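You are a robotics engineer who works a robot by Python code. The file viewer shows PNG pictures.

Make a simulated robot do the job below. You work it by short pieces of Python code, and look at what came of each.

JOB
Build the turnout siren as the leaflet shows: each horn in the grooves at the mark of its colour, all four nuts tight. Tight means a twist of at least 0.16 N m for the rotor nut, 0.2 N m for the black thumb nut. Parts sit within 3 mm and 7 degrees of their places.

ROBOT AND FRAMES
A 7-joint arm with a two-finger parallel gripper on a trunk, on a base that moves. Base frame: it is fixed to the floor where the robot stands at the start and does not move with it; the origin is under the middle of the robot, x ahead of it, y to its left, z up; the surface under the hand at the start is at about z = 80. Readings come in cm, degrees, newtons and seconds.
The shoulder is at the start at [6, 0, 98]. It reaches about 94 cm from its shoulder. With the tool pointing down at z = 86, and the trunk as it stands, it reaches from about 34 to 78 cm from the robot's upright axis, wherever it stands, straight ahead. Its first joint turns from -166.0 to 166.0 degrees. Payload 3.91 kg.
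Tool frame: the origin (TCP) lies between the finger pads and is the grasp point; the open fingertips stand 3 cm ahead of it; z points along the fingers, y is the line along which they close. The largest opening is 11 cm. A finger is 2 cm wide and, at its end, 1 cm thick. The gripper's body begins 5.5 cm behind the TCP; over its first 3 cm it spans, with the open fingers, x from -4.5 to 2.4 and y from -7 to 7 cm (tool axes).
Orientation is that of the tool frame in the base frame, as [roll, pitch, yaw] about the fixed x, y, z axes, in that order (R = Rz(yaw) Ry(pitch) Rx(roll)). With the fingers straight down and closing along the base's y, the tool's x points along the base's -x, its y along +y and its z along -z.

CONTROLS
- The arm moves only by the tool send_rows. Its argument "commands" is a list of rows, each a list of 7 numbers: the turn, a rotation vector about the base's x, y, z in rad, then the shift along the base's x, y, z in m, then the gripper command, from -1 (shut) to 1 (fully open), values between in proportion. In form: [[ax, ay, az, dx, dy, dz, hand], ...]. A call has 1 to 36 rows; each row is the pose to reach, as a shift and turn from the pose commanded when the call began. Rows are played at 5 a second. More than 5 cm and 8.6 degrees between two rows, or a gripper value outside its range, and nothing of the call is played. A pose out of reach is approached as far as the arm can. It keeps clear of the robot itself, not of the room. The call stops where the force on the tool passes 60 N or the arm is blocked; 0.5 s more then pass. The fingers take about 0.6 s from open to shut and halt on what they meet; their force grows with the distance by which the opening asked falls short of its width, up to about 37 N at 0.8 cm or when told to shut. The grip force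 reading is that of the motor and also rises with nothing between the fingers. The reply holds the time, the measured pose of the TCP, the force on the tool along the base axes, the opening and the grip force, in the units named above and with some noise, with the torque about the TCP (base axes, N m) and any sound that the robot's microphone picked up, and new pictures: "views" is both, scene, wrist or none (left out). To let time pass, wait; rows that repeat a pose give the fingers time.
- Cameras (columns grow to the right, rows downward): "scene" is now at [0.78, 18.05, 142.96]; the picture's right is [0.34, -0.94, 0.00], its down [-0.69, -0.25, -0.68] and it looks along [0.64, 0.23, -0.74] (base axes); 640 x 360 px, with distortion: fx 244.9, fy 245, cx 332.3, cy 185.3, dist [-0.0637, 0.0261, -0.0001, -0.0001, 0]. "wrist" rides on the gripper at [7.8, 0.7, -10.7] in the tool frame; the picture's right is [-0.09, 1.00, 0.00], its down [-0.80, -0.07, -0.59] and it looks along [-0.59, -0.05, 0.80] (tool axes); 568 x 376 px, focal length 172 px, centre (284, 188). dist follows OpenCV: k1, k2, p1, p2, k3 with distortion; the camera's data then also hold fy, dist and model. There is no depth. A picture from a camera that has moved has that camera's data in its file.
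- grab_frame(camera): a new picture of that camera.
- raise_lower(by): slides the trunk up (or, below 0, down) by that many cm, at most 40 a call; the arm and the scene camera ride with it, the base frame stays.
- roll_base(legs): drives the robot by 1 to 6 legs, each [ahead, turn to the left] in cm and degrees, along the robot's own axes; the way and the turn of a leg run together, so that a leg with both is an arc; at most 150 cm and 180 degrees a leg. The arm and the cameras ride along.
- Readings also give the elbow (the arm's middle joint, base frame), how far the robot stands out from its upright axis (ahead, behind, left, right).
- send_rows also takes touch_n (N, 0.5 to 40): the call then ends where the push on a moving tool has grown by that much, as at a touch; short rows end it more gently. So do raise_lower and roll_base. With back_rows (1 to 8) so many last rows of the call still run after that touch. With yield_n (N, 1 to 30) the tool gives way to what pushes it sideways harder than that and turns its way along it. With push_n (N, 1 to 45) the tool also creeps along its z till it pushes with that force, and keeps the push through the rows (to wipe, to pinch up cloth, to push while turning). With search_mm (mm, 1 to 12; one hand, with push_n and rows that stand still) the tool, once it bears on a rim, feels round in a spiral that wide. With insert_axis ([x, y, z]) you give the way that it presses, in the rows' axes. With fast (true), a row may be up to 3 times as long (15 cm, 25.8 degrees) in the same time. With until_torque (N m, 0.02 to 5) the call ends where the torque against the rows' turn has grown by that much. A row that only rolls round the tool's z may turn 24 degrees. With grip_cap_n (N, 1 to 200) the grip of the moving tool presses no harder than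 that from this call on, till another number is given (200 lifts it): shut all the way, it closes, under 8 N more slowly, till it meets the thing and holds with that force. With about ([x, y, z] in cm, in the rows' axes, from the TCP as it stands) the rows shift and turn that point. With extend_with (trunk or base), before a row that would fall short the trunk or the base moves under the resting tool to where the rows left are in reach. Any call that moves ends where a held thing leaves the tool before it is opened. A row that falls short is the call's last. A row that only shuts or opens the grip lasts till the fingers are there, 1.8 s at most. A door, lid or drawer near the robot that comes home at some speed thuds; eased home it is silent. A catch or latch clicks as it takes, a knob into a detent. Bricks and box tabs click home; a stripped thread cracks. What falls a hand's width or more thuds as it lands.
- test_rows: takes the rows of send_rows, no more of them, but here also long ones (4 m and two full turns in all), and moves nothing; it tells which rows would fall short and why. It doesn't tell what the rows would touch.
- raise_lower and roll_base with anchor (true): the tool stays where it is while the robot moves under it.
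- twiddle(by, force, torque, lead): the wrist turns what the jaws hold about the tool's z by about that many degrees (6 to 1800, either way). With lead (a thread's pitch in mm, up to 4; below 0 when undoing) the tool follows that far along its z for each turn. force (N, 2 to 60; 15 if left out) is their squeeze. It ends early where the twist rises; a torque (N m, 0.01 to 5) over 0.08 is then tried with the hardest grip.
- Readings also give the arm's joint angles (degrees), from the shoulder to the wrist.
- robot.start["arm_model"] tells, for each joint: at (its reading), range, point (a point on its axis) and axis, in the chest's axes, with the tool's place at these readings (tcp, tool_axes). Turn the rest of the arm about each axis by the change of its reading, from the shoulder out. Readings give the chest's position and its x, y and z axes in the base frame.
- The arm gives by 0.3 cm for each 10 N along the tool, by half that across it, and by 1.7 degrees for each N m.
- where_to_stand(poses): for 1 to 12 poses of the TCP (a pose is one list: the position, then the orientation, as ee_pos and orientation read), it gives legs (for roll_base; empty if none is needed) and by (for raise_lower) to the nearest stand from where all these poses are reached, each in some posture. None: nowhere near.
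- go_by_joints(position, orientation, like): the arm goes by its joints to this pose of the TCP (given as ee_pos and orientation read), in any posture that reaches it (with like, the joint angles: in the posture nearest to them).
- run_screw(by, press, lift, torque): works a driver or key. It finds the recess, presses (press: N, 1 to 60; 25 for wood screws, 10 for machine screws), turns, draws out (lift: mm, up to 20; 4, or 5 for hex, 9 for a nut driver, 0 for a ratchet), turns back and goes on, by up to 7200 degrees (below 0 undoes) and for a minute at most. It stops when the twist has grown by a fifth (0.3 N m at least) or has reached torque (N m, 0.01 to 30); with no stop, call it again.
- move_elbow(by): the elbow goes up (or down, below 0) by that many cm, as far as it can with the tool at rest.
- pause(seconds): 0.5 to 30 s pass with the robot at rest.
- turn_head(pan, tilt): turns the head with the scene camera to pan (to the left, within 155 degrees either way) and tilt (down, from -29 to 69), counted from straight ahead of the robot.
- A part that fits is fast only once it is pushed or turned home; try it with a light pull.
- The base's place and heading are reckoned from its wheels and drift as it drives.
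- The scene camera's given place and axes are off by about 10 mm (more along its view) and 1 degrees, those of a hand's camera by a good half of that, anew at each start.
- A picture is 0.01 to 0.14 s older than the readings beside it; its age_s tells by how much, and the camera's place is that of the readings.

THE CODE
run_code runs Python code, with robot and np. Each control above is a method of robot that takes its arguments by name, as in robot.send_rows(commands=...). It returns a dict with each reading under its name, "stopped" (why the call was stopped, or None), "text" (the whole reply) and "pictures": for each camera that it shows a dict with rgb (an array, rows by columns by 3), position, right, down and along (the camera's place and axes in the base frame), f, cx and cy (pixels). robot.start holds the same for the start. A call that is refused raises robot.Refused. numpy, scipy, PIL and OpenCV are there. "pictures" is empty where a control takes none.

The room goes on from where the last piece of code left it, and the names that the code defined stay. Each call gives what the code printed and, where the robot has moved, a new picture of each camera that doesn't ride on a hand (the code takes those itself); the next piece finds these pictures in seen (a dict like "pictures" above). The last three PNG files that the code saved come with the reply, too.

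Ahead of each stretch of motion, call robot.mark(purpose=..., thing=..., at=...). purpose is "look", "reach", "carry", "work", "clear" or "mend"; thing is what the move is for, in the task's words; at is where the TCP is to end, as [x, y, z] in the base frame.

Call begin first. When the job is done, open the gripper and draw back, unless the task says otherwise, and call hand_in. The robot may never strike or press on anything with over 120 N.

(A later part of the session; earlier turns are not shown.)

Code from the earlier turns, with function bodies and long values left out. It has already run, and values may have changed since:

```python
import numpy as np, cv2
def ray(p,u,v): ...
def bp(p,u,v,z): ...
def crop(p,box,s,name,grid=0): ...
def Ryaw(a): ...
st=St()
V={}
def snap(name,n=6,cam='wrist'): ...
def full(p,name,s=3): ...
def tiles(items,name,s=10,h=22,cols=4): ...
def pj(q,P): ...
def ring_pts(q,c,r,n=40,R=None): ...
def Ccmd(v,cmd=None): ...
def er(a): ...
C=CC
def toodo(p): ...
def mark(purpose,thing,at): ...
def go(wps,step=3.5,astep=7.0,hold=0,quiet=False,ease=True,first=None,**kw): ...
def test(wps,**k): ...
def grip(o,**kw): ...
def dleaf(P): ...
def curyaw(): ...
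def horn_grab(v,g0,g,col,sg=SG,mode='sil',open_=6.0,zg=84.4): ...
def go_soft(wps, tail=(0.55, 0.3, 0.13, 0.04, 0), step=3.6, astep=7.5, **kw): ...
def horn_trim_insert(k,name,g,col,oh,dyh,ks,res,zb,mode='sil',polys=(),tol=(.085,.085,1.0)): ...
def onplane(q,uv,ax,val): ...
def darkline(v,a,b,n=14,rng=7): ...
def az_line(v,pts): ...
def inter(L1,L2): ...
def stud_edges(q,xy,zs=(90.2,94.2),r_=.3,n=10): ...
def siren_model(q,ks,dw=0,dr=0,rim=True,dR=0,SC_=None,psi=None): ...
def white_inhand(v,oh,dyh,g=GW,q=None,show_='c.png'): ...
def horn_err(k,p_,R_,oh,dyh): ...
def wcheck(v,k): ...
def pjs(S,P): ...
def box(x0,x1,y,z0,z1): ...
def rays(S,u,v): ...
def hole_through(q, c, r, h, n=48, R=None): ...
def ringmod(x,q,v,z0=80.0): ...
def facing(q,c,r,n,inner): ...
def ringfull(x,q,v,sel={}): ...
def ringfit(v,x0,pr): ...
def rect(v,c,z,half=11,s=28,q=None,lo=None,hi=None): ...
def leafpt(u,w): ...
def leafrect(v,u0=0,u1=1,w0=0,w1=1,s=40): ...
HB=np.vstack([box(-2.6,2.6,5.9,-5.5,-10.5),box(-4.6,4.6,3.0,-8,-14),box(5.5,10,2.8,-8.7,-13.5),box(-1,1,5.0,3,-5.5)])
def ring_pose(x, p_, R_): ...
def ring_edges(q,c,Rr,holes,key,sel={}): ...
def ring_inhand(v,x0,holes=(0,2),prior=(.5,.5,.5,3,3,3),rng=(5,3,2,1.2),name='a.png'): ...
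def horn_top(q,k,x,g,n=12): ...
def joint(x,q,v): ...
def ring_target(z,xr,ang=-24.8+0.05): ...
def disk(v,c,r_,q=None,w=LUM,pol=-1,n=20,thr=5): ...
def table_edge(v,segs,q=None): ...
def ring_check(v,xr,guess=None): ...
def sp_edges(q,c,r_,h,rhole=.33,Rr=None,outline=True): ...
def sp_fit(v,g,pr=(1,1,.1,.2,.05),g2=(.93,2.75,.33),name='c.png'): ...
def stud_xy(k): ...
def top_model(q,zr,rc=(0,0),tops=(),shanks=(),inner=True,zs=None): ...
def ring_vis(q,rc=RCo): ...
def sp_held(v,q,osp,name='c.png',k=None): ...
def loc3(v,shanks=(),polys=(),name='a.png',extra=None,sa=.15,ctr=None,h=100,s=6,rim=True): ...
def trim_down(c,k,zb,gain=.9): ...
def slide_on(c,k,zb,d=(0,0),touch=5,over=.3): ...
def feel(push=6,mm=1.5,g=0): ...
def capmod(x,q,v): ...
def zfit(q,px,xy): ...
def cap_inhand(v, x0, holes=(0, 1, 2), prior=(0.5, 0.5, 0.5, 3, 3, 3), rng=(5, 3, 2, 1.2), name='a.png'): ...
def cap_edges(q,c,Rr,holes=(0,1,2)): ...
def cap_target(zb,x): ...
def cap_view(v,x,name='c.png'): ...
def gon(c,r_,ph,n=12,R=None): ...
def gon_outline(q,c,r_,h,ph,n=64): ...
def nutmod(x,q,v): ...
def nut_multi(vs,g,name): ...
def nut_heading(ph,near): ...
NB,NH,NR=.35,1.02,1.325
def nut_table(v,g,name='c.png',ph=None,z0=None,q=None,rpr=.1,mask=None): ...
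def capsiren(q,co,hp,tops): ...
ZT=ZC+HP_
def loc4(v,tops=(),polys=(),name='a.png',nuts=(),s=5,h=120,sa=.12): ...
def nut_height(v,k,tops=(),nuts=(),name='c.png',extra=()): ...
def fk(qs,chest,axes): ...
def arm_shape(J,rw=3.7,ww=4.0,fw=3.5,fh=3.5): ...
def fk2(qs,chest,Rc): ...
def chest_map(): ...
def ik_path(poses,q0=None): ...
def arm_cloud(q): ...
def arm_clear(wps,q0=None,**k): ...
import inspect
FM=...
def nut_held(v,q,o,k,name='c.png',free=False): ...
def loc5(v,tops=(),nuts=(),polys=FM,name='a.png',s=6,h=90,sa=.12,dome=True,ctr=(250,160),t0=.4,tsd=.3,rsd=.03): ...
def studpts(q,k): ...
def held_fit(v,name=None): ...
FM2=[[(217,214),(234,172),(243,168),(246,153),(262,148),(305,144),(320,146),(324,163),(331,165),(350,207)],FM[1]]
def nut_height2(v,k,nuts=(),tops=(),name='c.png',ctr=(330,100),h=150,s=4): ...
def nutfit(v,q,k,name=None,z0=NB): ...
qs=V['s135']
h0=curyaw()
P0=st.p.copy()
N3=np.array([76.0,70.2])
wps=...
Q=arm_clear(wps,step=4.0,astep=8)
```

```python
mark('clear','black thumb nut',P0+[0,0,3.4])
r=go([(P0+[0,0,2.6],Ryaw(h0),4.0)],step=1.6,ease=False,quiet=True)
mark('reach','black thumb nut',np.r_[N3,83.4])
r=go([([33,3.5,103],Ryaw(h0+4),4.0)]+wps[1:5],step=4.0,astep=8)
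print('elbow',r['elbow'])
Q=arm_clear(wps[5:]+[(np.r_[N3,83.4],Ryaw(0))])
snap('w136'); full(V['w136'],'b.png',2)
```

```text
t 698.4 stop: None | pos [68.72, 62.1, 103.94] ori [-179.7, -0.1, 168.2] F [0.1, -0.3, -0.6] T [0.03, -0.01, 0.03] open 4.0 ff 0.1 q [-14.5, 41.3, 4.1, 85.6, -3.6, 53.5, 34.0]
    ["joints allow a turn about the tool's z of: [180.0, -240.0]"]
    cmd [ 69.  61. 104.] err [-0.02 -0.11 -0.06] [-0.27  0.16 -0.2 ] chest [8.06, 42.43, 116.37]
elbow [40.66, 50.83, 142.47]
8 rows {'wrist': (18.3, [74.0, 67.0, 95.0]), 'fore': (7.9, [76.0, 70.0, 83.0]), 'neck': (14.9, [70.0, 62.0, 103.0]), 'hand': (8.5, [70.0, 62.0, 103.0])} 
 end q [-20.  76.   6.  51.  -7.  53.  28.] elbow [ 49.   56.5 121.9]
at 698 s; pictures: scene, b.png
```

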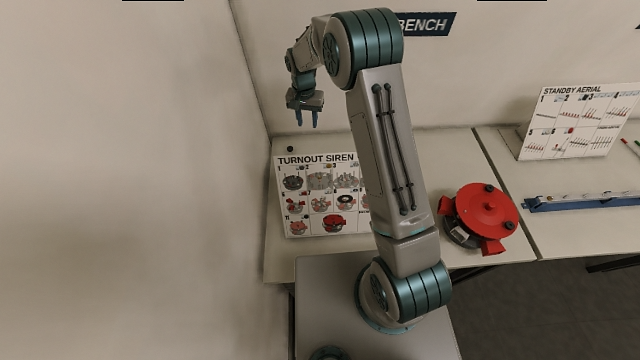

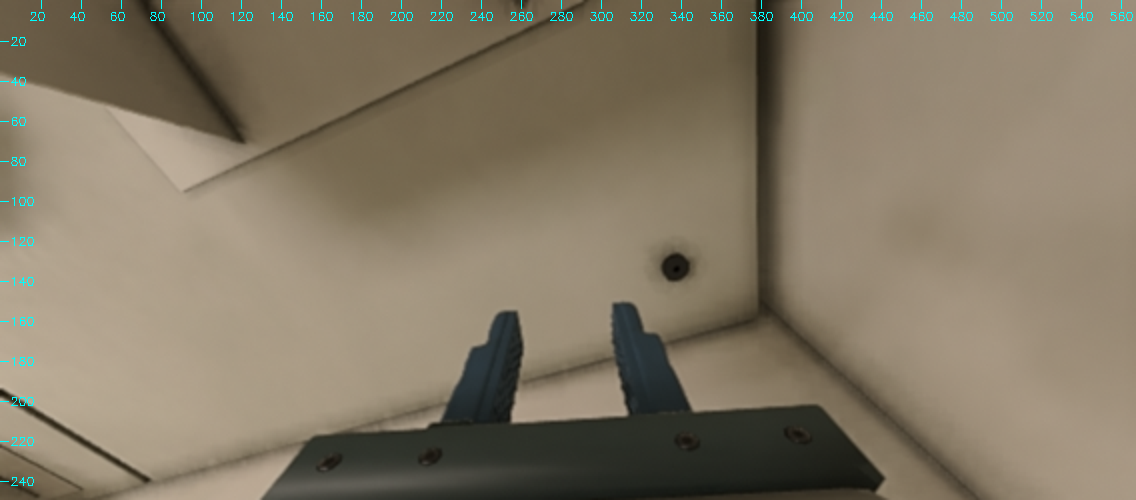

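```python
q=Ccmd('w136')
g=bp(q,337,133,80.9); print(g)
x=nut_table('w136',g)
for nm,u,v in(('corner',378.5,158),('left',378,20),('back',262,190),('back',160,215)): print(nm,bp(q,u,v,80).round(1))
for u,v in((400,167),(440,204),(480,241)):
    r_=ray(q,u,v); o=q['position']; print([ (o+r_*(X-o[0])/r_[0]).round(1).tolist() for X in(85,86)])
```

```text
[76.035018   70.12692762 80.9       ]
w136 [76.126 70.168 80.35   1.274  1.016 11.424  0.262] res 0.084
corner [84.8 78.6 80. ]
left [61.3 77.9 80. ]
back [85.7 50.4 80. ]
back [85.7 19.6 80. ]
[[85.0, 80.7, 84.7], [86.0, 81.5, 83.4]]
[[85.0, 80.6, 95.8], [86.0, 81.4, 95.0]]
[[85.0, 80.6, 102.3], [86.0, 81.3, 101.8]]
at 698 s; pictures: c.png
```

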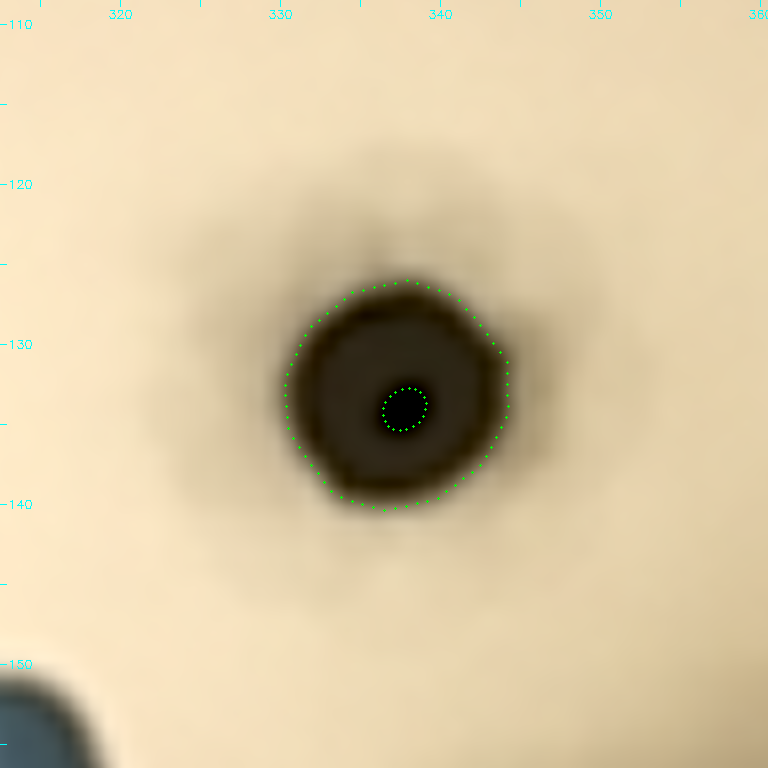

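```python
N3=x[:2].copy()
mark('reach','black thumb nut',np.r_[N3,83.4])
r=go([([74.3,68,94],Ryaw(-6),4.1),(np.r_[N3,88.2],Ryaw(-4),4.1),(np.r_[N3,86.5],Ryaw(-4),4.1)],step=3.0)
print('elbow',r['elbow'])
snap('w137'); full(V['w137'],'b.png',2); x=nut_table('w137',N3); print(nut_heading(x[5],0))
```

```text
t 700.6 stop: None | pos [75.61, 71.22, 86.48] ori [-179.7, 0.0, 176.4] F [0.1, -0.4, 0.3] T [-0.01, 0.0, 0.02] open 4.0 ff 0.0 q [-20.5, 72.4, 4.6, 53.3, -5.8, 54.6, 31.4]
    ["joints allow a turn about the tool's z of: [160.0, -220.0]"]
    cmd [76.13 70.17 86.5 ] err [-0.19 -0.2  -0.02] [-0.3   0.02  0.  ] chest [8.05, 42.45, 116.37]
elbow [48.3, 57.52, 124.1]
w137 [76.104 70.289 80.35   1.303  1.019 12.545  0.31 ] res 0.135
-2.4548882490905797
at 701 s; pictures: scene, b.png, c.png
```

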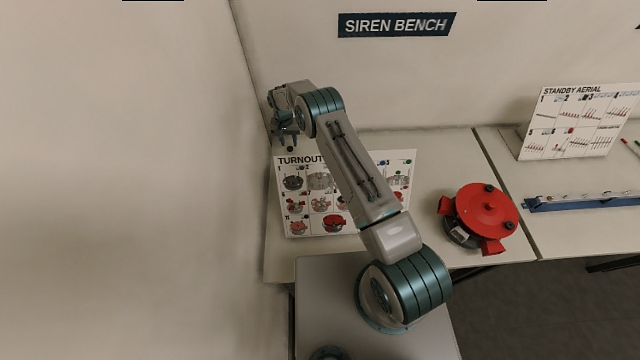

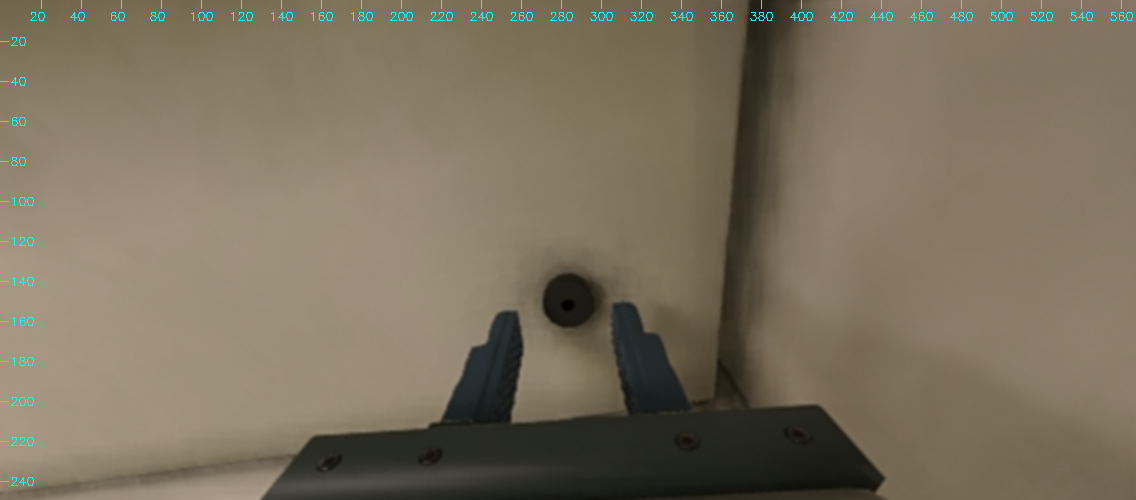

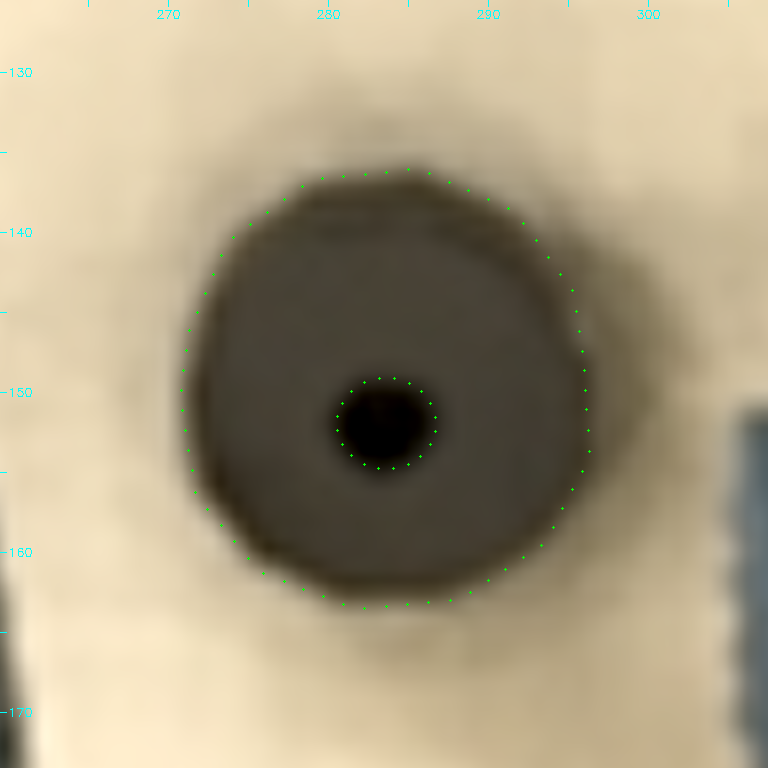

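```python
hd=-2.5; R3=Ryaw(hd); N3=x[:2].copy()
r=go([(np.r_[N3,84.3],R3,3.7),(np.r_[N3,83.5],R3,3.7)],step=.5,touch_n=4)
snap('w138'); x=nut_table('w138',N3,ph=12.5); print(nut_heading(x[5],0),x[:2]-st.p[:2]); held_fit('w138')
```

```text
t 702.6 stop: None | pos [75.7, 71.58, 83.49] ori [179.8, 0.1, 178.2] F [-0.9, 0.6, -0.4] T [0.01, 0.0, -0.01] open 3.7 ff 0.0 q [-20.4, 76.0, 5.1, 50.8, -6.0, 53.2, 29.6]
    ["joints allow a turn about the tool's z of: [160.0, -220.0]"]
    cmd [76.1  70.29 83.5 ] err [-0.08  0.04 -0.01] [ 0.2  -0.11  0.3 ] chest [8.07, 42.45, 116.37]
w138 [75.986 70.134 80.35   1.301  1.024 13.09   0.322] res 0.166
-1.9100487163385722 [-0.11800826 -0.15539362]
w138 [ 0.027 -0.169  3.301  0.32 ]
at 703 s; pictures: scene, c.png
```

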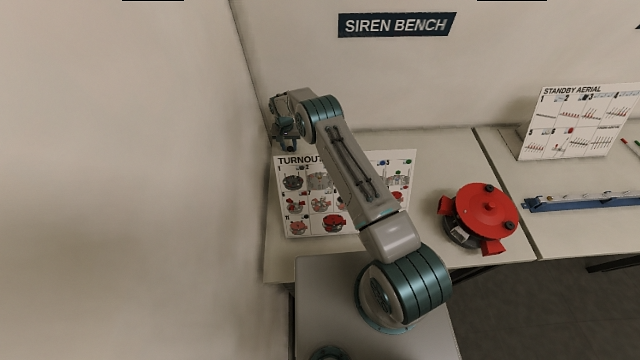

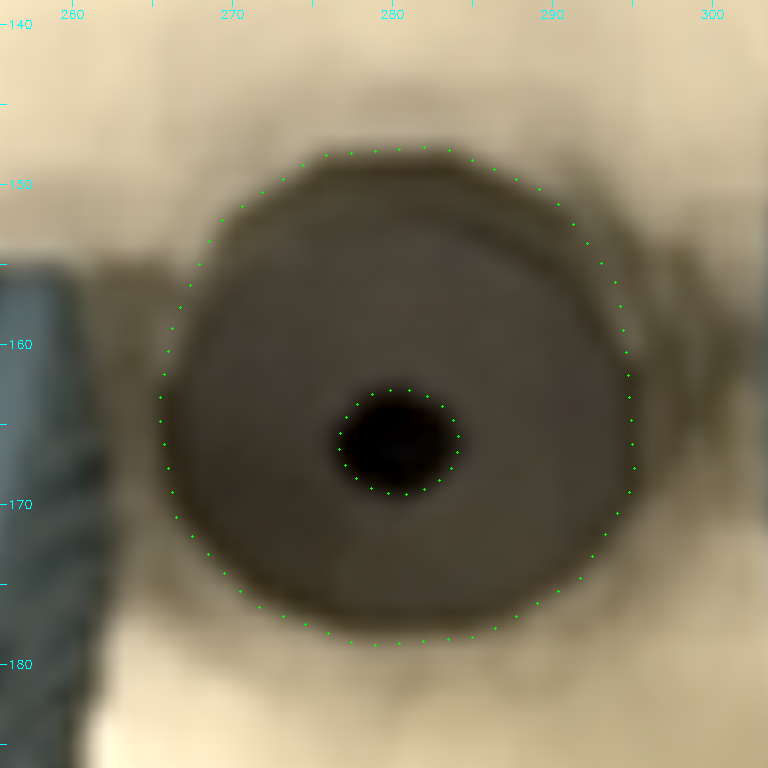

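```python
r=go([(st.p+[-0.06,-0.16,-0.12],R3,3.7)],ease=False,quiet=True)
r=grip(0,grip_cap_n=25)
snap('w139'); o=held_fit('w139'); tiles([(V['w139'],(283,163),fitmodel2.last['w139'])],'c.png',14,30)
```

```text
t 704.0 stop: None | pos [75.74, 71.52, 83.52] ori [179.8, 0.1, 178.2] F [-0.7, 0.3, 0.0] T [0.02, -0.02, 0.04] open 2.59 ff 21.0 q [-20.3, 75.8, 5.1, 51.4, -6.0, 52.9, 29.5]
    ['mean force: [0.02, 0.16, 0.58]', "joints allow a turn about the tool's z of: [160.0, -220.0]"]
    cmd [76.04 70.13 83.38] err [0.02 0.14 0.14] [ 0.2  -0.11  0.3 ] chest [8.06, 42.45, 116.37]
w139 [-0.074  0.016  3.239  0.335]
at 704 s; pictures: scene, c.png
```

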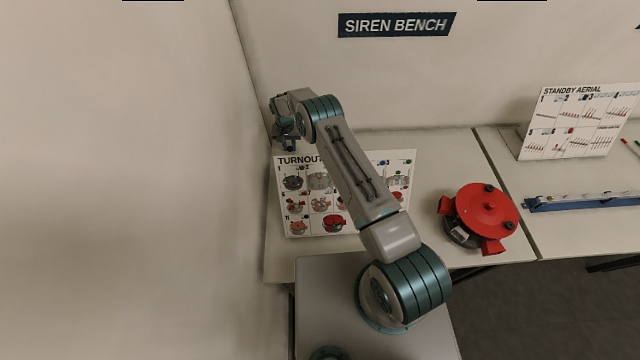

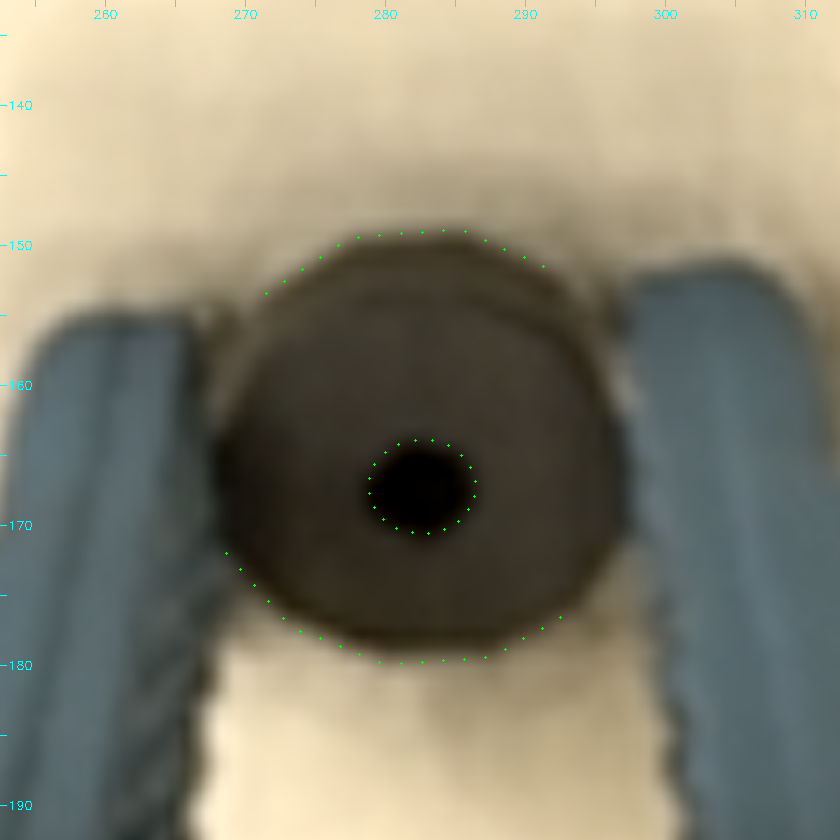

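```python
onut=np.array([-0.07,0.016,3.23]); hd0=45; R0=Ryaw(hd0)
T=np.r_[stud_xy(0),ZT+NB+2.5]-R0.apply(onut); print(T)
P0=st.p.copy()
wps=[(P0+[0,0,2.2],R3),([74.5,68.3,92],Ryaw(-1)),([69,61,105],Ryaw(4)),([59,48,114],Ryaw(14)),([47,28,114],Ryaw(29)),([39.5,16.5,107],Ryaw(41)),(T+[0,0,1.1],R0)]
Q=arm_clear(wps,step=4.0); test(wps,step=4.0)
for q in Q[::3]+[Q[-1]]:
    P,J=arm_cloud(q); print(q.round(),J[3][0].round(),{k:round(float(dleaf(P[k]).min()),1) for k in P})
Tz=T-[0,0,3.2]
test(wps+[(Tz,R0),(Tz,Ryaw(-20)),(Tz,Ryaw(-90)),(Tz,Ryaw(-160))],step=12,astep=15)
```

```text
[ 37.06101471  12.9098197  100.81      ]
24 rows {'wrist': (18.1, [74.0, 68.0, 93.0]), 'fore': (9.3, [76.0, 70.0, 86.0]), 'neck': (15.2, [70.0, 63.0, 102.0]), 'hand': (4.7, [54.0, 40.0, 114.0])} 
 end q [  48.   20.   -7.  131.    4.   30. -101.] elbow [ 25.2  29.9 150.9]
24 every row is in reach
[-20.  74.   5.  53.  -6.  54.  30.] [ 49.  56. 124.] {'wrist': 18.9, 'fore': 9.3, 'neck': 19.6, 'hand': 15.3}
[-17.  56.   6.  72.  -6.  53.  26.] [ 46.  53. 135.] {'wrist': 18.1, 'fore': 16.1, 'neck': 16.5, 'hand': 10.4}
[-12.  40.   8.  86.  -6.  54.  19.] [ 41.  49. 143.] {'wrist': 21.1, 'fore': 21.2, 'neck': 15.5, 'hand': 9.7}
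[ -3.  25.  10. 102.  -5.  53.   6.] [ 33.  44. 149.] {'wrist': 23.1, 'fore': 24.1, 'neck': 16.2, 'hand': 8.3}
[  8.  13.  10. 114.  -3.  53. -12.] [ 26.  41. 153.] {'wrist': 25.0, 'fore': 26.6, 'neck': 18.2, 'hand': 4.9}
[ 20.   6.   5. 123.  -1.  51. -37.] [ 22.  40. 154.] {'wrist': 24.8, 'fore': 27.2, 'neck': 18.2, 'hand': 4.7}
[ 30.   5.  -2. 129.   0.  46. -63.] [ 21.  38. 154.] {'wrist': 23.3, 'fore': 26.7, 'neck': 16.7, 'hand': 8.1}
[ 42.  13.  -7. 131.   3.  36. -90.] [ 23.  34. 153.] {'wrist': 22.4, 'fore': 25.2, 'neck': 17.7, 'hand': 14.6}
[  48.   20.   -7.  131.    4.   30. -101.] [ 25.  30. 151.] {'wrist': 22.2, 'fore': 24.4, 'neck': 18.9, 'hand': 16.5}
23 every row is in reach
at 704 s; pictures: scene
```

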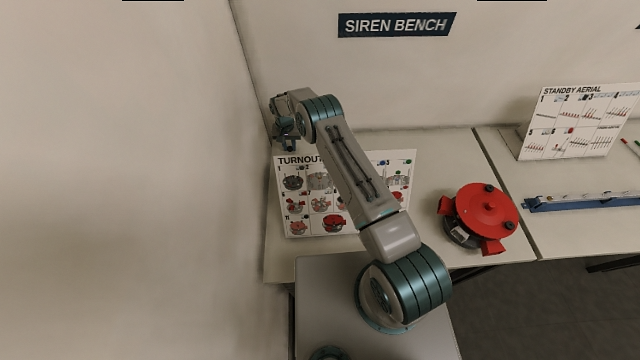

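```python
mark('carry','black thumb nut',np.r_[stud_xy(0),97.8])
wps[-1]=(T,R0)
r=go_soft(wps,step=3.9)
snap('w140'); full(V['w140'],'b.png',2)
o=held_fit('w140')
q,p_,R_=loc5('w140',nuts=(1,),t0=.68,tsd=.04,ctr=(240,110),h=130,s=4); c=nut_held('w140',q,onut,0,free=True)
e=c[:2]-stud_xy(0); print('along',e@er(hd0)[:2],'left',e@er(hd0+90)[:2])
```

```text
t 710.0 stop: None | pos [37.1, 13.81, 100.81] ori [180.0, 0.1, -134.3] F [-0.3, 0.9, -0.8] T [-0.01, 0.01, 0.02] open 2.59 ff 21.9 q [49.6, 21.0, -4.9, 131.1, 3.8, 28.1, -100.5]
    ["joints allow a turn about the tool's z of: [330.0, -140.0]"]
    cmd [ 37.06  12.91 100.81] err [-0.04 -0.08  0.  ] [ 0.07 -0.07  0.3 ] chest [8.06, 42.42, 116.39]
w140 [-0.118  0.011  3.31   0.327]
fit [ 0.025  0.258  0.    -0.13   0.061  0.235  0.047  0.68 ] 
  sd [0.078 0.085 0.12  0.03  0.034 0.028 0.011 0.04 ] n 148 med 0.08
w140 tool - cmd [-0.179  0.066  0.211]
nut [36.911 13.039 97.791] r 1.31 in tool [-0.074  0.012  3.23 ] err [-0.188  0.068] gap 2.71
along -0.08504913241567363 left 0.181247222422271
at 710 s; pictures: scene, b.png, a.png, c.png
```

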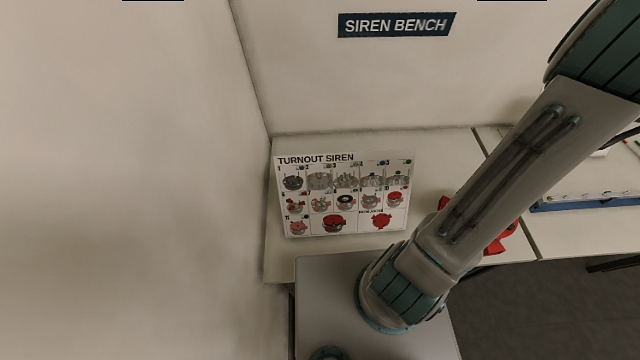

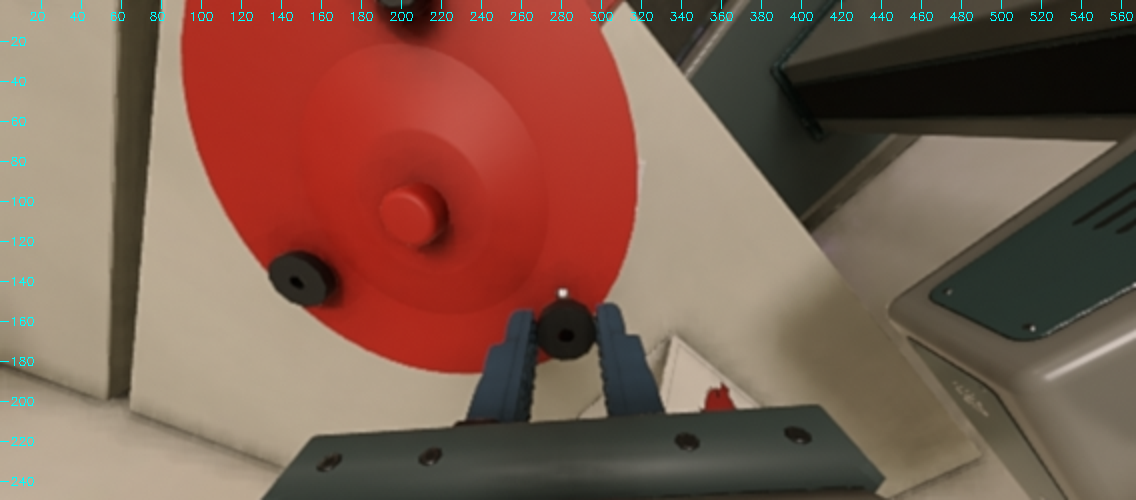

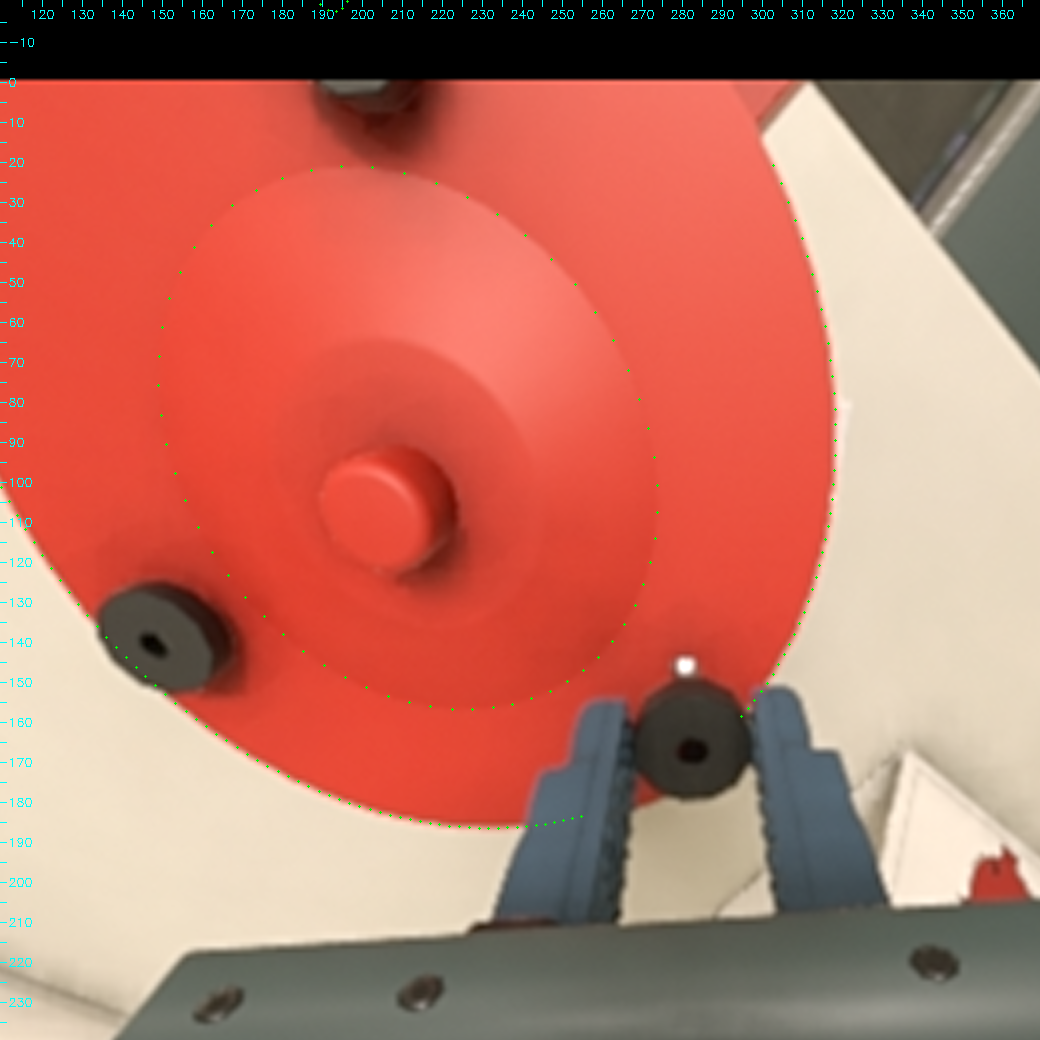

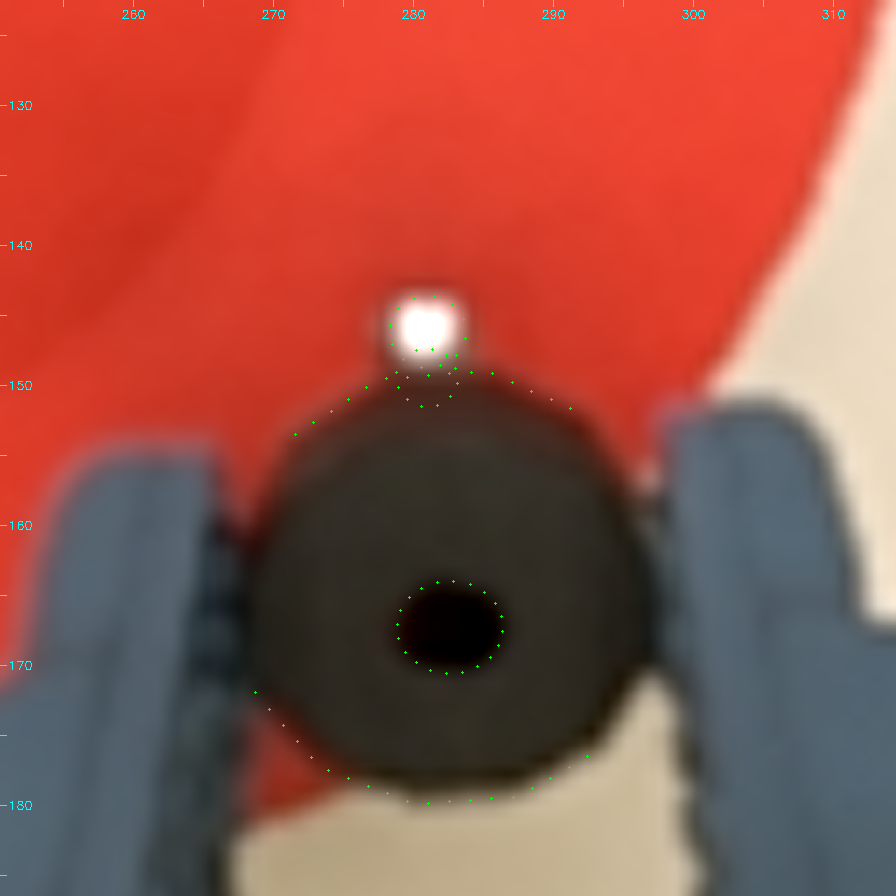

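```python
onut=np.array([-0.097,0.013,3.27])
d=0.07*er(hd0)-0.19*er(hd0+90); P0=st.p.copy()
r=go([(P0+d+[0,0,-1.0],R0),(P0+d+[0,0,-2.2],R0)],step=.6)
snap('w141'); o=held_fit('w141')
q,p_,R_=loc5('w141',nuts=(2,),t0=.68,tsd=.04,ctr=(230,120),h=130,s=4); c=nut_held('w141',q,onut,0,free=True)
e=c[:2]-stud_xy(0); print('along',e@er(hd0)[:2],'left',e@er(hd0+90)[:2])
for v in('w140','w141'):
  for nn in((),(2,)):
    q,p_,R_=loc5(v,nuts=nn,t0=.68,tsd=.04,name=None); c=nut_held(v,q,onut,0,free=True,name=None)
```

```text
t 711.3 stop: None | pos [37.19, 13.65, 98.74] ori [180.0, 0.1, -134.3] F [-0.3, 0.3, 0.8] T [0.0, -0.03, -0.02] open 2.59 ff 21.9 q [50.1, 24.4, -4.2, 131.2, 4.3, 24.6, -100.9]
    ["joints allow a turn about the tool's z of: [330.0, -140.0]"]
    cmd [37.24 12.82 98.61] err [-0.13 -0.16  0.13] [ 0.07 -0.07  0.3 ] chest [8.06, 42.42, 116.39]
w141 [-0.098  0.016  3.272  0.324]
fit [ 0.02   0.173 -0.004 -0.184  0.054  0.185  0.052  0.68 ] 
  sd [0.075 0.083 0.114 0.026 0.031 0.028 0.011 0.04 ] n 141 med 0.12
w141 tool - cmd [-0.217  0.058  0.169]
nut [37.078 12.962 95.509] r 1.319 in tool [-0.097  0.013  3.27 ] err [-0.021 -0.009] gap 0.43
along -0.021158065133920878 left 0.009035001699158085
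fit [ 0.025  0.258  0.    -0.13   0.061  0.235  0.047  0.68 ] 
  sd [0.078 0.085 0.12  0.03  0.034 0.028 0.011 0.04 ] n 148 med 0.08
w140 tool - cmd [-0.179  0.066  0.211]
nut [36.928 13.053 97.751] r 1.314 in tool [-0.096  0.011  3.27 ] err [-0.171  0.083] gap 2.67
fit [ 0.044  0.25  -0.059 -0.13   0.06   0.234  0.046  0.68 ] 
  sd [0.077 0.085 0.113 0.03  0.034 0.028 0.011 0.04 ] n 152 med 0.09
w140 tool - cmd [-0.173  0.063  0.213]
nut [36.935 13.05  97.752] r 1.315 in tool [-0.096  0.01   3.27 ] err [-0.164  0.08 ] gap 2.67
fit [ 0.018  0.174 -0.001 -0.184  0.055  0.185  0.052  0.68 ] 
  sd [0.076 0.083 0.12  0.026 0.031 0.028 0.011 0.04 ] n 140 med 0.11
w141 tool - cmd [-0.217  0.058  0.169]
nut [37.077 12.962 95.509] r 1.319 in tool [-0.097  0.013  3.27 ] err [-0.022 -0.008] gap 0.43
fit [ 0.02   0.173 -0.004 -0.184  0.054  0.185  0.052  0.68 ] 
  sd [0.075 0.083 0.114 0.026 0.031 0.028 0.011 0.04 ] n 141 med 0.12
w141 tool - cmd [-0.217  0.058  0.169]
nut [37.078 12.962 95.509] r 1.319 in tool [-0.097  0.013  3.27 ] err [-0.021 -0.009] gap 0.43
at 711 s; pictures: scene, a.png, c.png
```

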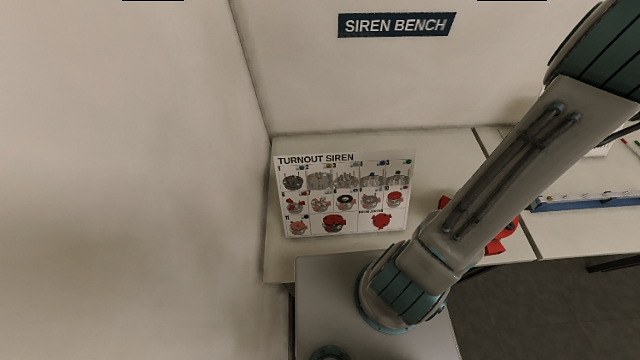

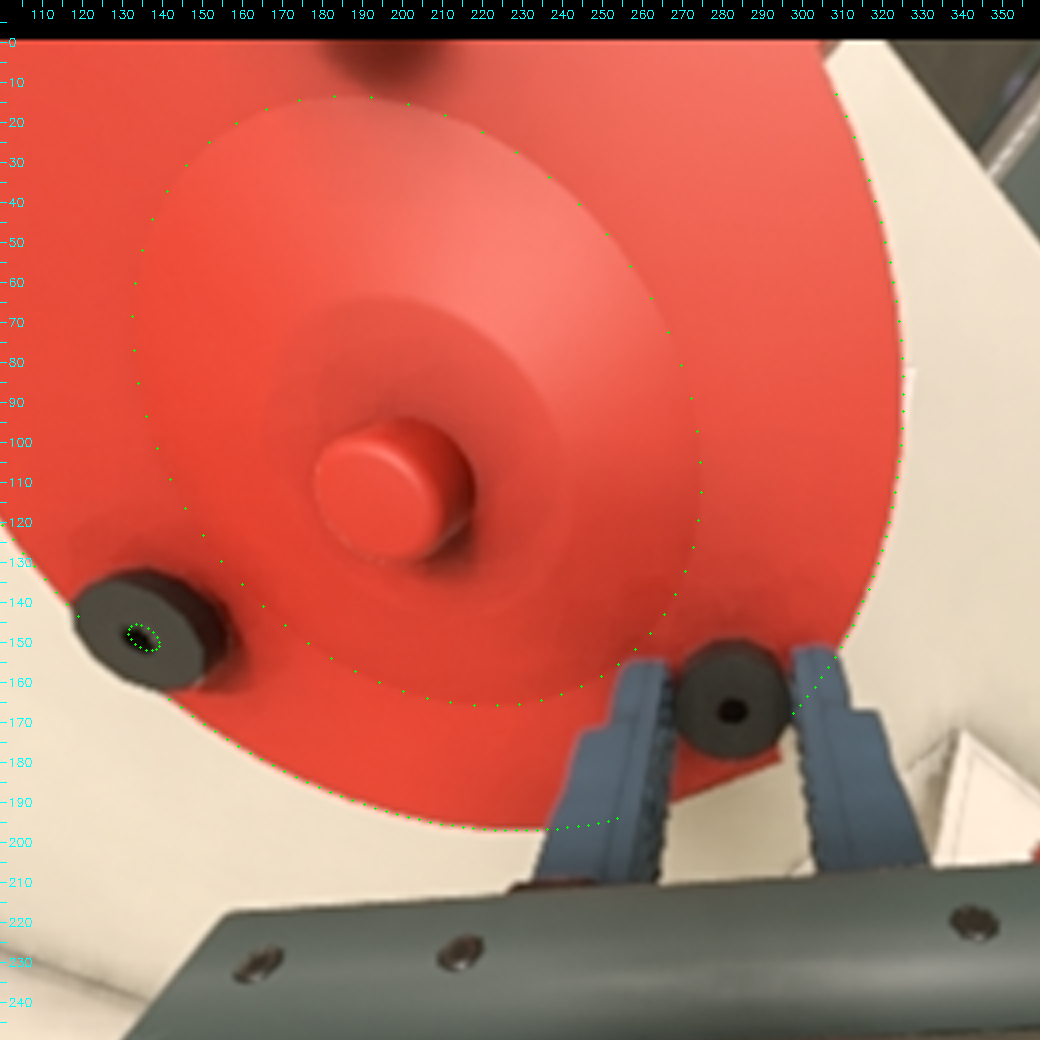

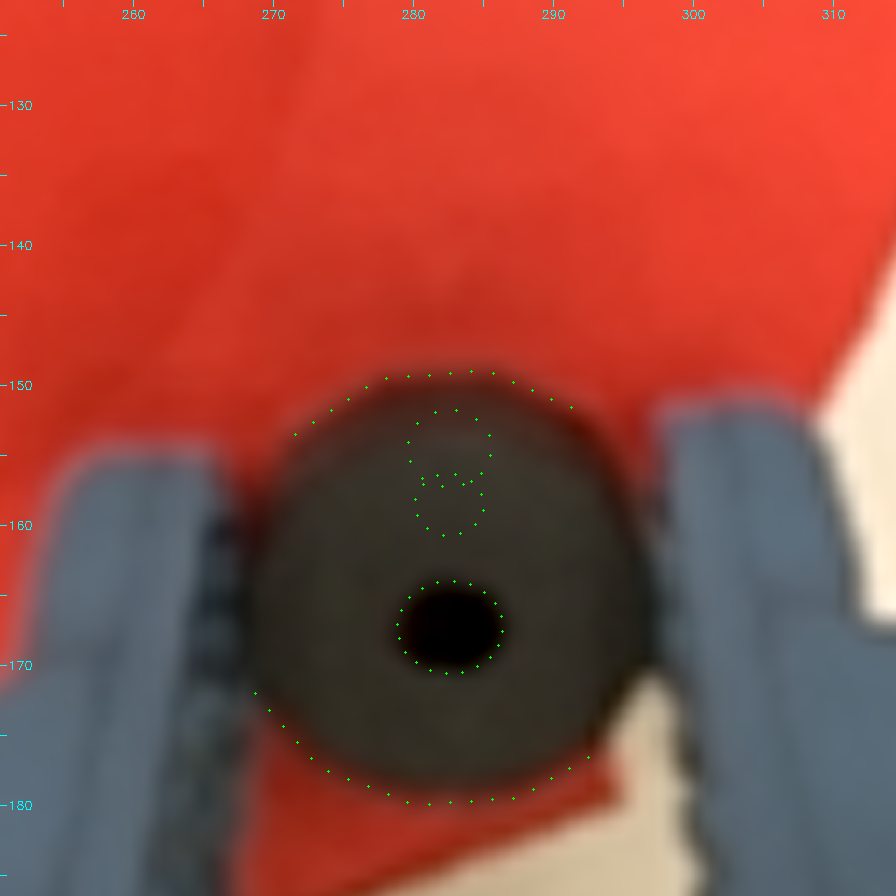

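```python
P0=st.p.copy()
r=go([(P0+[0,0,-1.15],R0)],step=.09,ease=False,touch_n=3)
snap('w142')
q,p_,R_=loc5('w142',nuts=(2,),t0=.68,tsd=.04,name=None); c=nut_held('w142',q,onut,0,free=True)
e=c[:2]-stud_xy(0); print('along',e@er(hd0)[:2],'left',e@er(hd0+90)[:2])
```

```text
t 713.2 stop: stopped in row 7: the force on the tool changed by as much as was asked; the commanded pose now lies on the row's line, as far along as the tool got | pos [37.34, 13.78, 98.31] ori [180.0, 0.0, -134.3] F [-0.9, -0.4, 0.3] T [0.03, -0.02, 0.0] open 2.59 ff 21.3 q [50.1, 24.9, -4.1, 131.3, 4.4, 24.0, -100.8]
    ["joints allow a turn about the tool's z of: [330.0, -140.0]", "stopped in row 7: the force on the tool changed by as much as was asked; the commanded pose now lies on the row's line, as far along as the tool got"]
    cmd [37.24 12.82 98.31] err [ 0.02 -0.03  0.  ] [ 0.  -0.   0.3] chest [8.07, 42.42, 116.38]
fit [ 0.06   0.172  0.001 -0.111  0.097  0.103  0.051  0.68 ] 
  sd [0.074 0.082 0.12  0.025 0.03  0.027 0.011 0.04 ] n 139 med 0.1
w142 tool - cmd [-0.144  0.109  0.091]
nut [37.147 13.01  95.13 ] r 1.32 in tool [-0.091  0.012  3.27 ] err [0.047 0.04 ] gap 0.05
along 0.06143003276030915 left -0.005544572009286217
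at 713 s; pictures: scene, c.png
```

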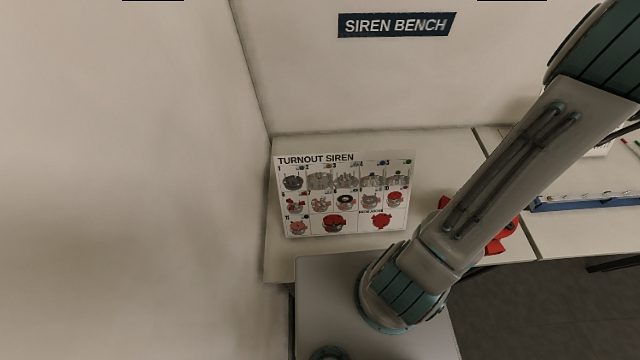

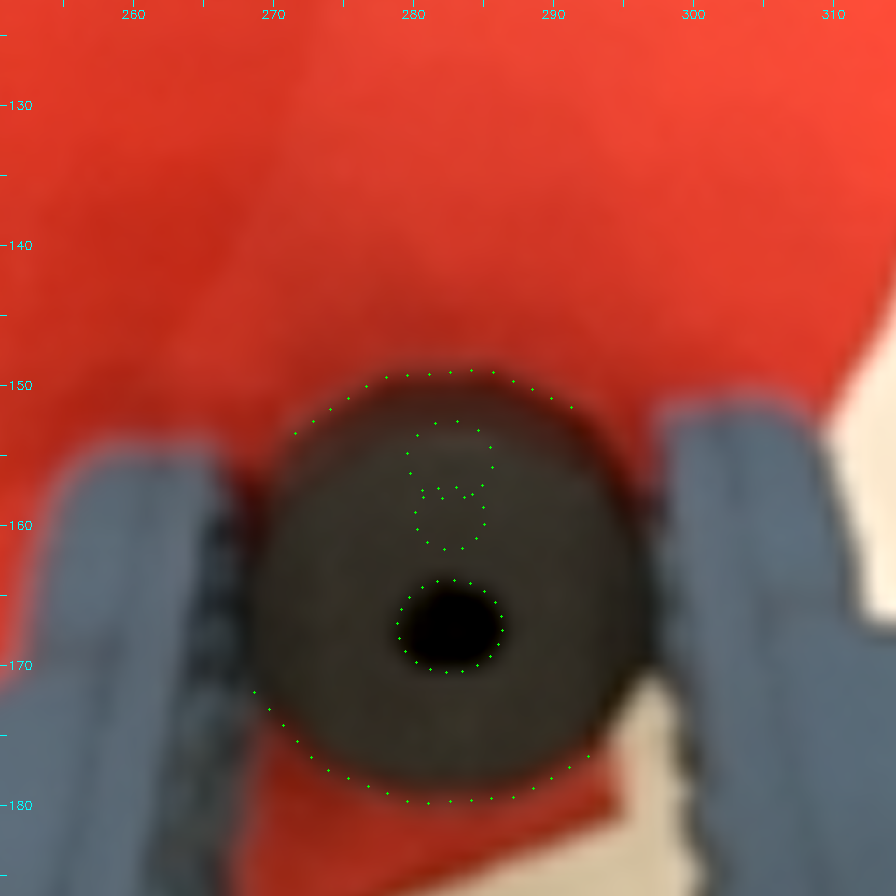

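```python
P0=st.p.copy(); d=-0.11*er(hd0)
mark('mend','black thumb nut',P0+d+[0,0,-.5])
r=go([(P0+d*.4+[0,0,.06],R0),(P0+d+[0,0,.06],R0)],step=.12,ease=False)
snap('w143')
q,p_,R_=loc5('w143',nuts=(2,),t0=.68,tsd=.04,name=None); c=nut_held('w143',q,onut,0,free=True,name=None)
e=c[:2]-stud_xy(0); print('along',e@er(hd0)[:2],'left',e@er(hd0+90)[:2])
```

```text
t 713.7 stop: None | pos [37.23, 13.72, 98.27] ori [180.0, 0.1, -134.3] F [0.5, -0.5, -0.2] T [0.03, -0.03, -0.01] open 2.59 ff 21.6 q [50.4, 24.9, -4.0, 131.3, 4.4, 24.0, -101.1]
    ["joints allow a turn about the tool's z of: [330.0, -140.0]"]
    cmd [37.17 12.75 98.37] err [-0.01 -0.01 -0.1 ] [ 0.07 -0.07  0.3 ] chest [8.06, 42.43, 116.39]
fit [ 0.147  0.191 -0.061 -0.119  0.077  0.055  0.059  0.68 ] 
  sd [0.073 0.083 0.115 0.026 0.03  0.026 0.011 0.04 ] n 142 med 0.12
w143 tool - cmd [-0.15   0.099  0.048]
nut [37.061 12.929 95.147] r 1.32 in tool [-0.092  0.014  3.27 ] err [-0.038 -0.042] gap 0.07
along -0.05639523719686803 left -0.0028780018927085957
at 714 s; pictures: scene
```

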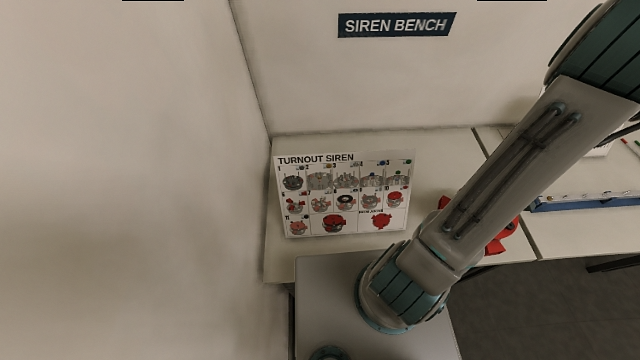

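```python
mark('carry','black thumb nut',st.p+[0,0,-.55])
P0=st.p.copy()
r=go([(P0+[0,0,-0.85],R0)],step=.085,ease=False,touch_n=3)
snap('w144')
q,p_,R_=loc5('w144',nuts=(2,),t0=.68,tsd=.04,name=None); c=nut_held('w144',q,onut,0,free=True)
e=c[:2]-stud_xy(0); print('along',e@er(hd0)[:2],'left',e@er(hd0+90)[:2])
```

```text
t 714.9 stop: stopped in row 4: the force on the tool changed by as much as was asked; the commanded pose now lies on the row's line, as far along as the tool got | pos [37.24, 13.75, 98.23] ori [180.0, 0.1, -134.3] F [0.1, 1.0, -0.4] T [0.05, 0.04, 0.01] open 2.59 ff 22.1 q [50.3, 25.0, -4.0, 131.3, 4.4, 24.0, -101.0]
    ["joints allow a turn about the tool's z of: [330.0, -140.0]", "stopped in row 4: the force on the tool changed by as much as was asked; the commanded pose now lies on the row's line, as far along as the tool got"]
    cmd [37.17 12.75 98.23] err [-0.    0.02  0.  ] [ 0.07 -0.07  0.3 ] chest [8.06, 42.43, 116.38]
fit [ 0.168  0.161 -0.062 -0.12   0.109  0.139  0.054  0.68 ] 
  sd [0.073 0.082 0.118 0.026 0.03  0.026 0.011 0.04 ] n 142 med 0.12
w144 tool - cmd [-0.145  0.135  0.137]
nut [37.069 12.962 95.096] r 1.318 in tool [-0.09  0.01  3.27] err [-0.03  -0.009] gap 0.02
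along -0.027127851428712497 left 0.01499551391282915
at 715 s; pictures: scene, c.png
```

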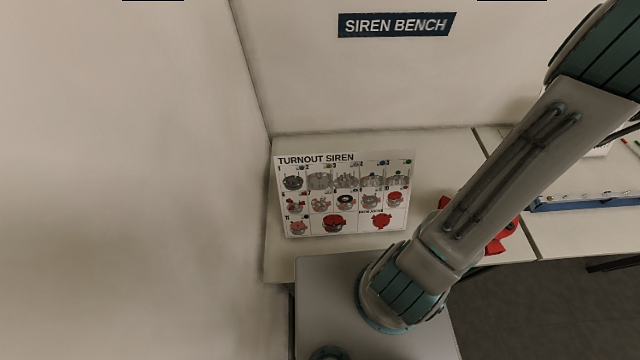

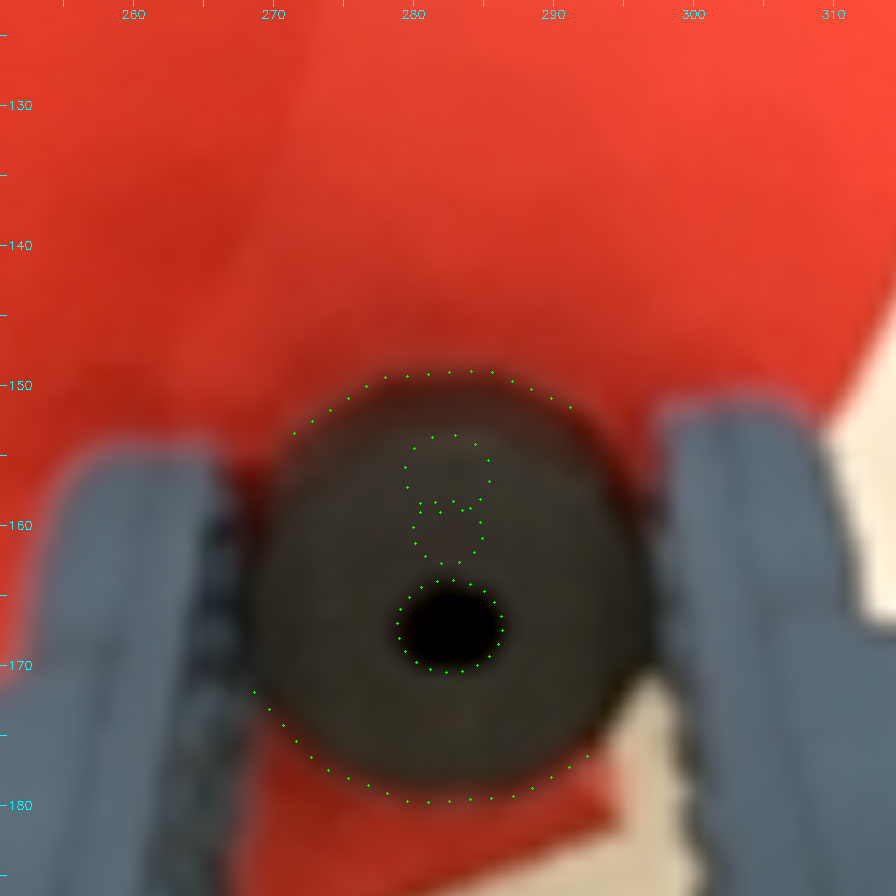

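```python
for v in('w139','w140','w141','w142','w144','w120','w131'): held_fit(v)
# stud 0 tip against the cap model in the earlier pictures
for v,pl in(('w115',[[(215,212),(245,148),(320,143),(350,207)],FM[1]]),('w119',FM),('w120',FM),('w121',FM),('w124',FM2),('w134',FM2),('w122',FM2),('w123',FM2)):
    import io,contextlib
    with contextlib.redirect_stdout(io.StringIO()): q,p_,R_=loc5(v,polys=pl,t0=.68,tsd=.04,name=None)
    def mod(x,q,v): return [ring_pts(q,np.r_[stud_xy(0)+x[:2],ZT],x[2],24)+([0,.5,.5],-1)]
    x=fitmodel2(mod,[0,0,.24],[v],prior=[.3,.3,.02],cams={v:q},rng=(2,1.5,1.0),thr=12,verbose=False); print(v,x.round(3),pj(q,np.r_[stud_xy(0),ZT])[0].round())
tiles([(V[v],(283,160),[]) for v in('w140','w144','w119','w131')],'a.png',12,24,cols=2)
```

```text
w139 [-0.074  0.016  3.239  0.335]
w140 [-0.118  0.011  3.31   0.327]
w141 [-0.098  0.016  3.272  0.324]
w142 [-0.088  0.015  3.266  0.328]
w144 [-0.099  0.011  3.285  0.328]
w120 [-0.003  0.014  3.13   0.339]
w131 [-0.175  0.017  3.228  0.325]
w115 [-0.022  0.057  0.235] [337. 174.]
w119 [-0.024  0.041  0.232] [410. 142.]
w120 [-0.04   0.021  0.234] [427. 152.]
w121 [-0.037  0.043  0.221] [431. 155.]
w124 [0.068 0.052 0.222] [166. 164.]
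w134 [-0.03   0.049  0.204] [116.  31.]
w122 [0.087 0.045 0.209] [140. 173.]
w123 [0.102 0.026 0.225] [146. 181.]
at 715 s; pictures: a.png
```

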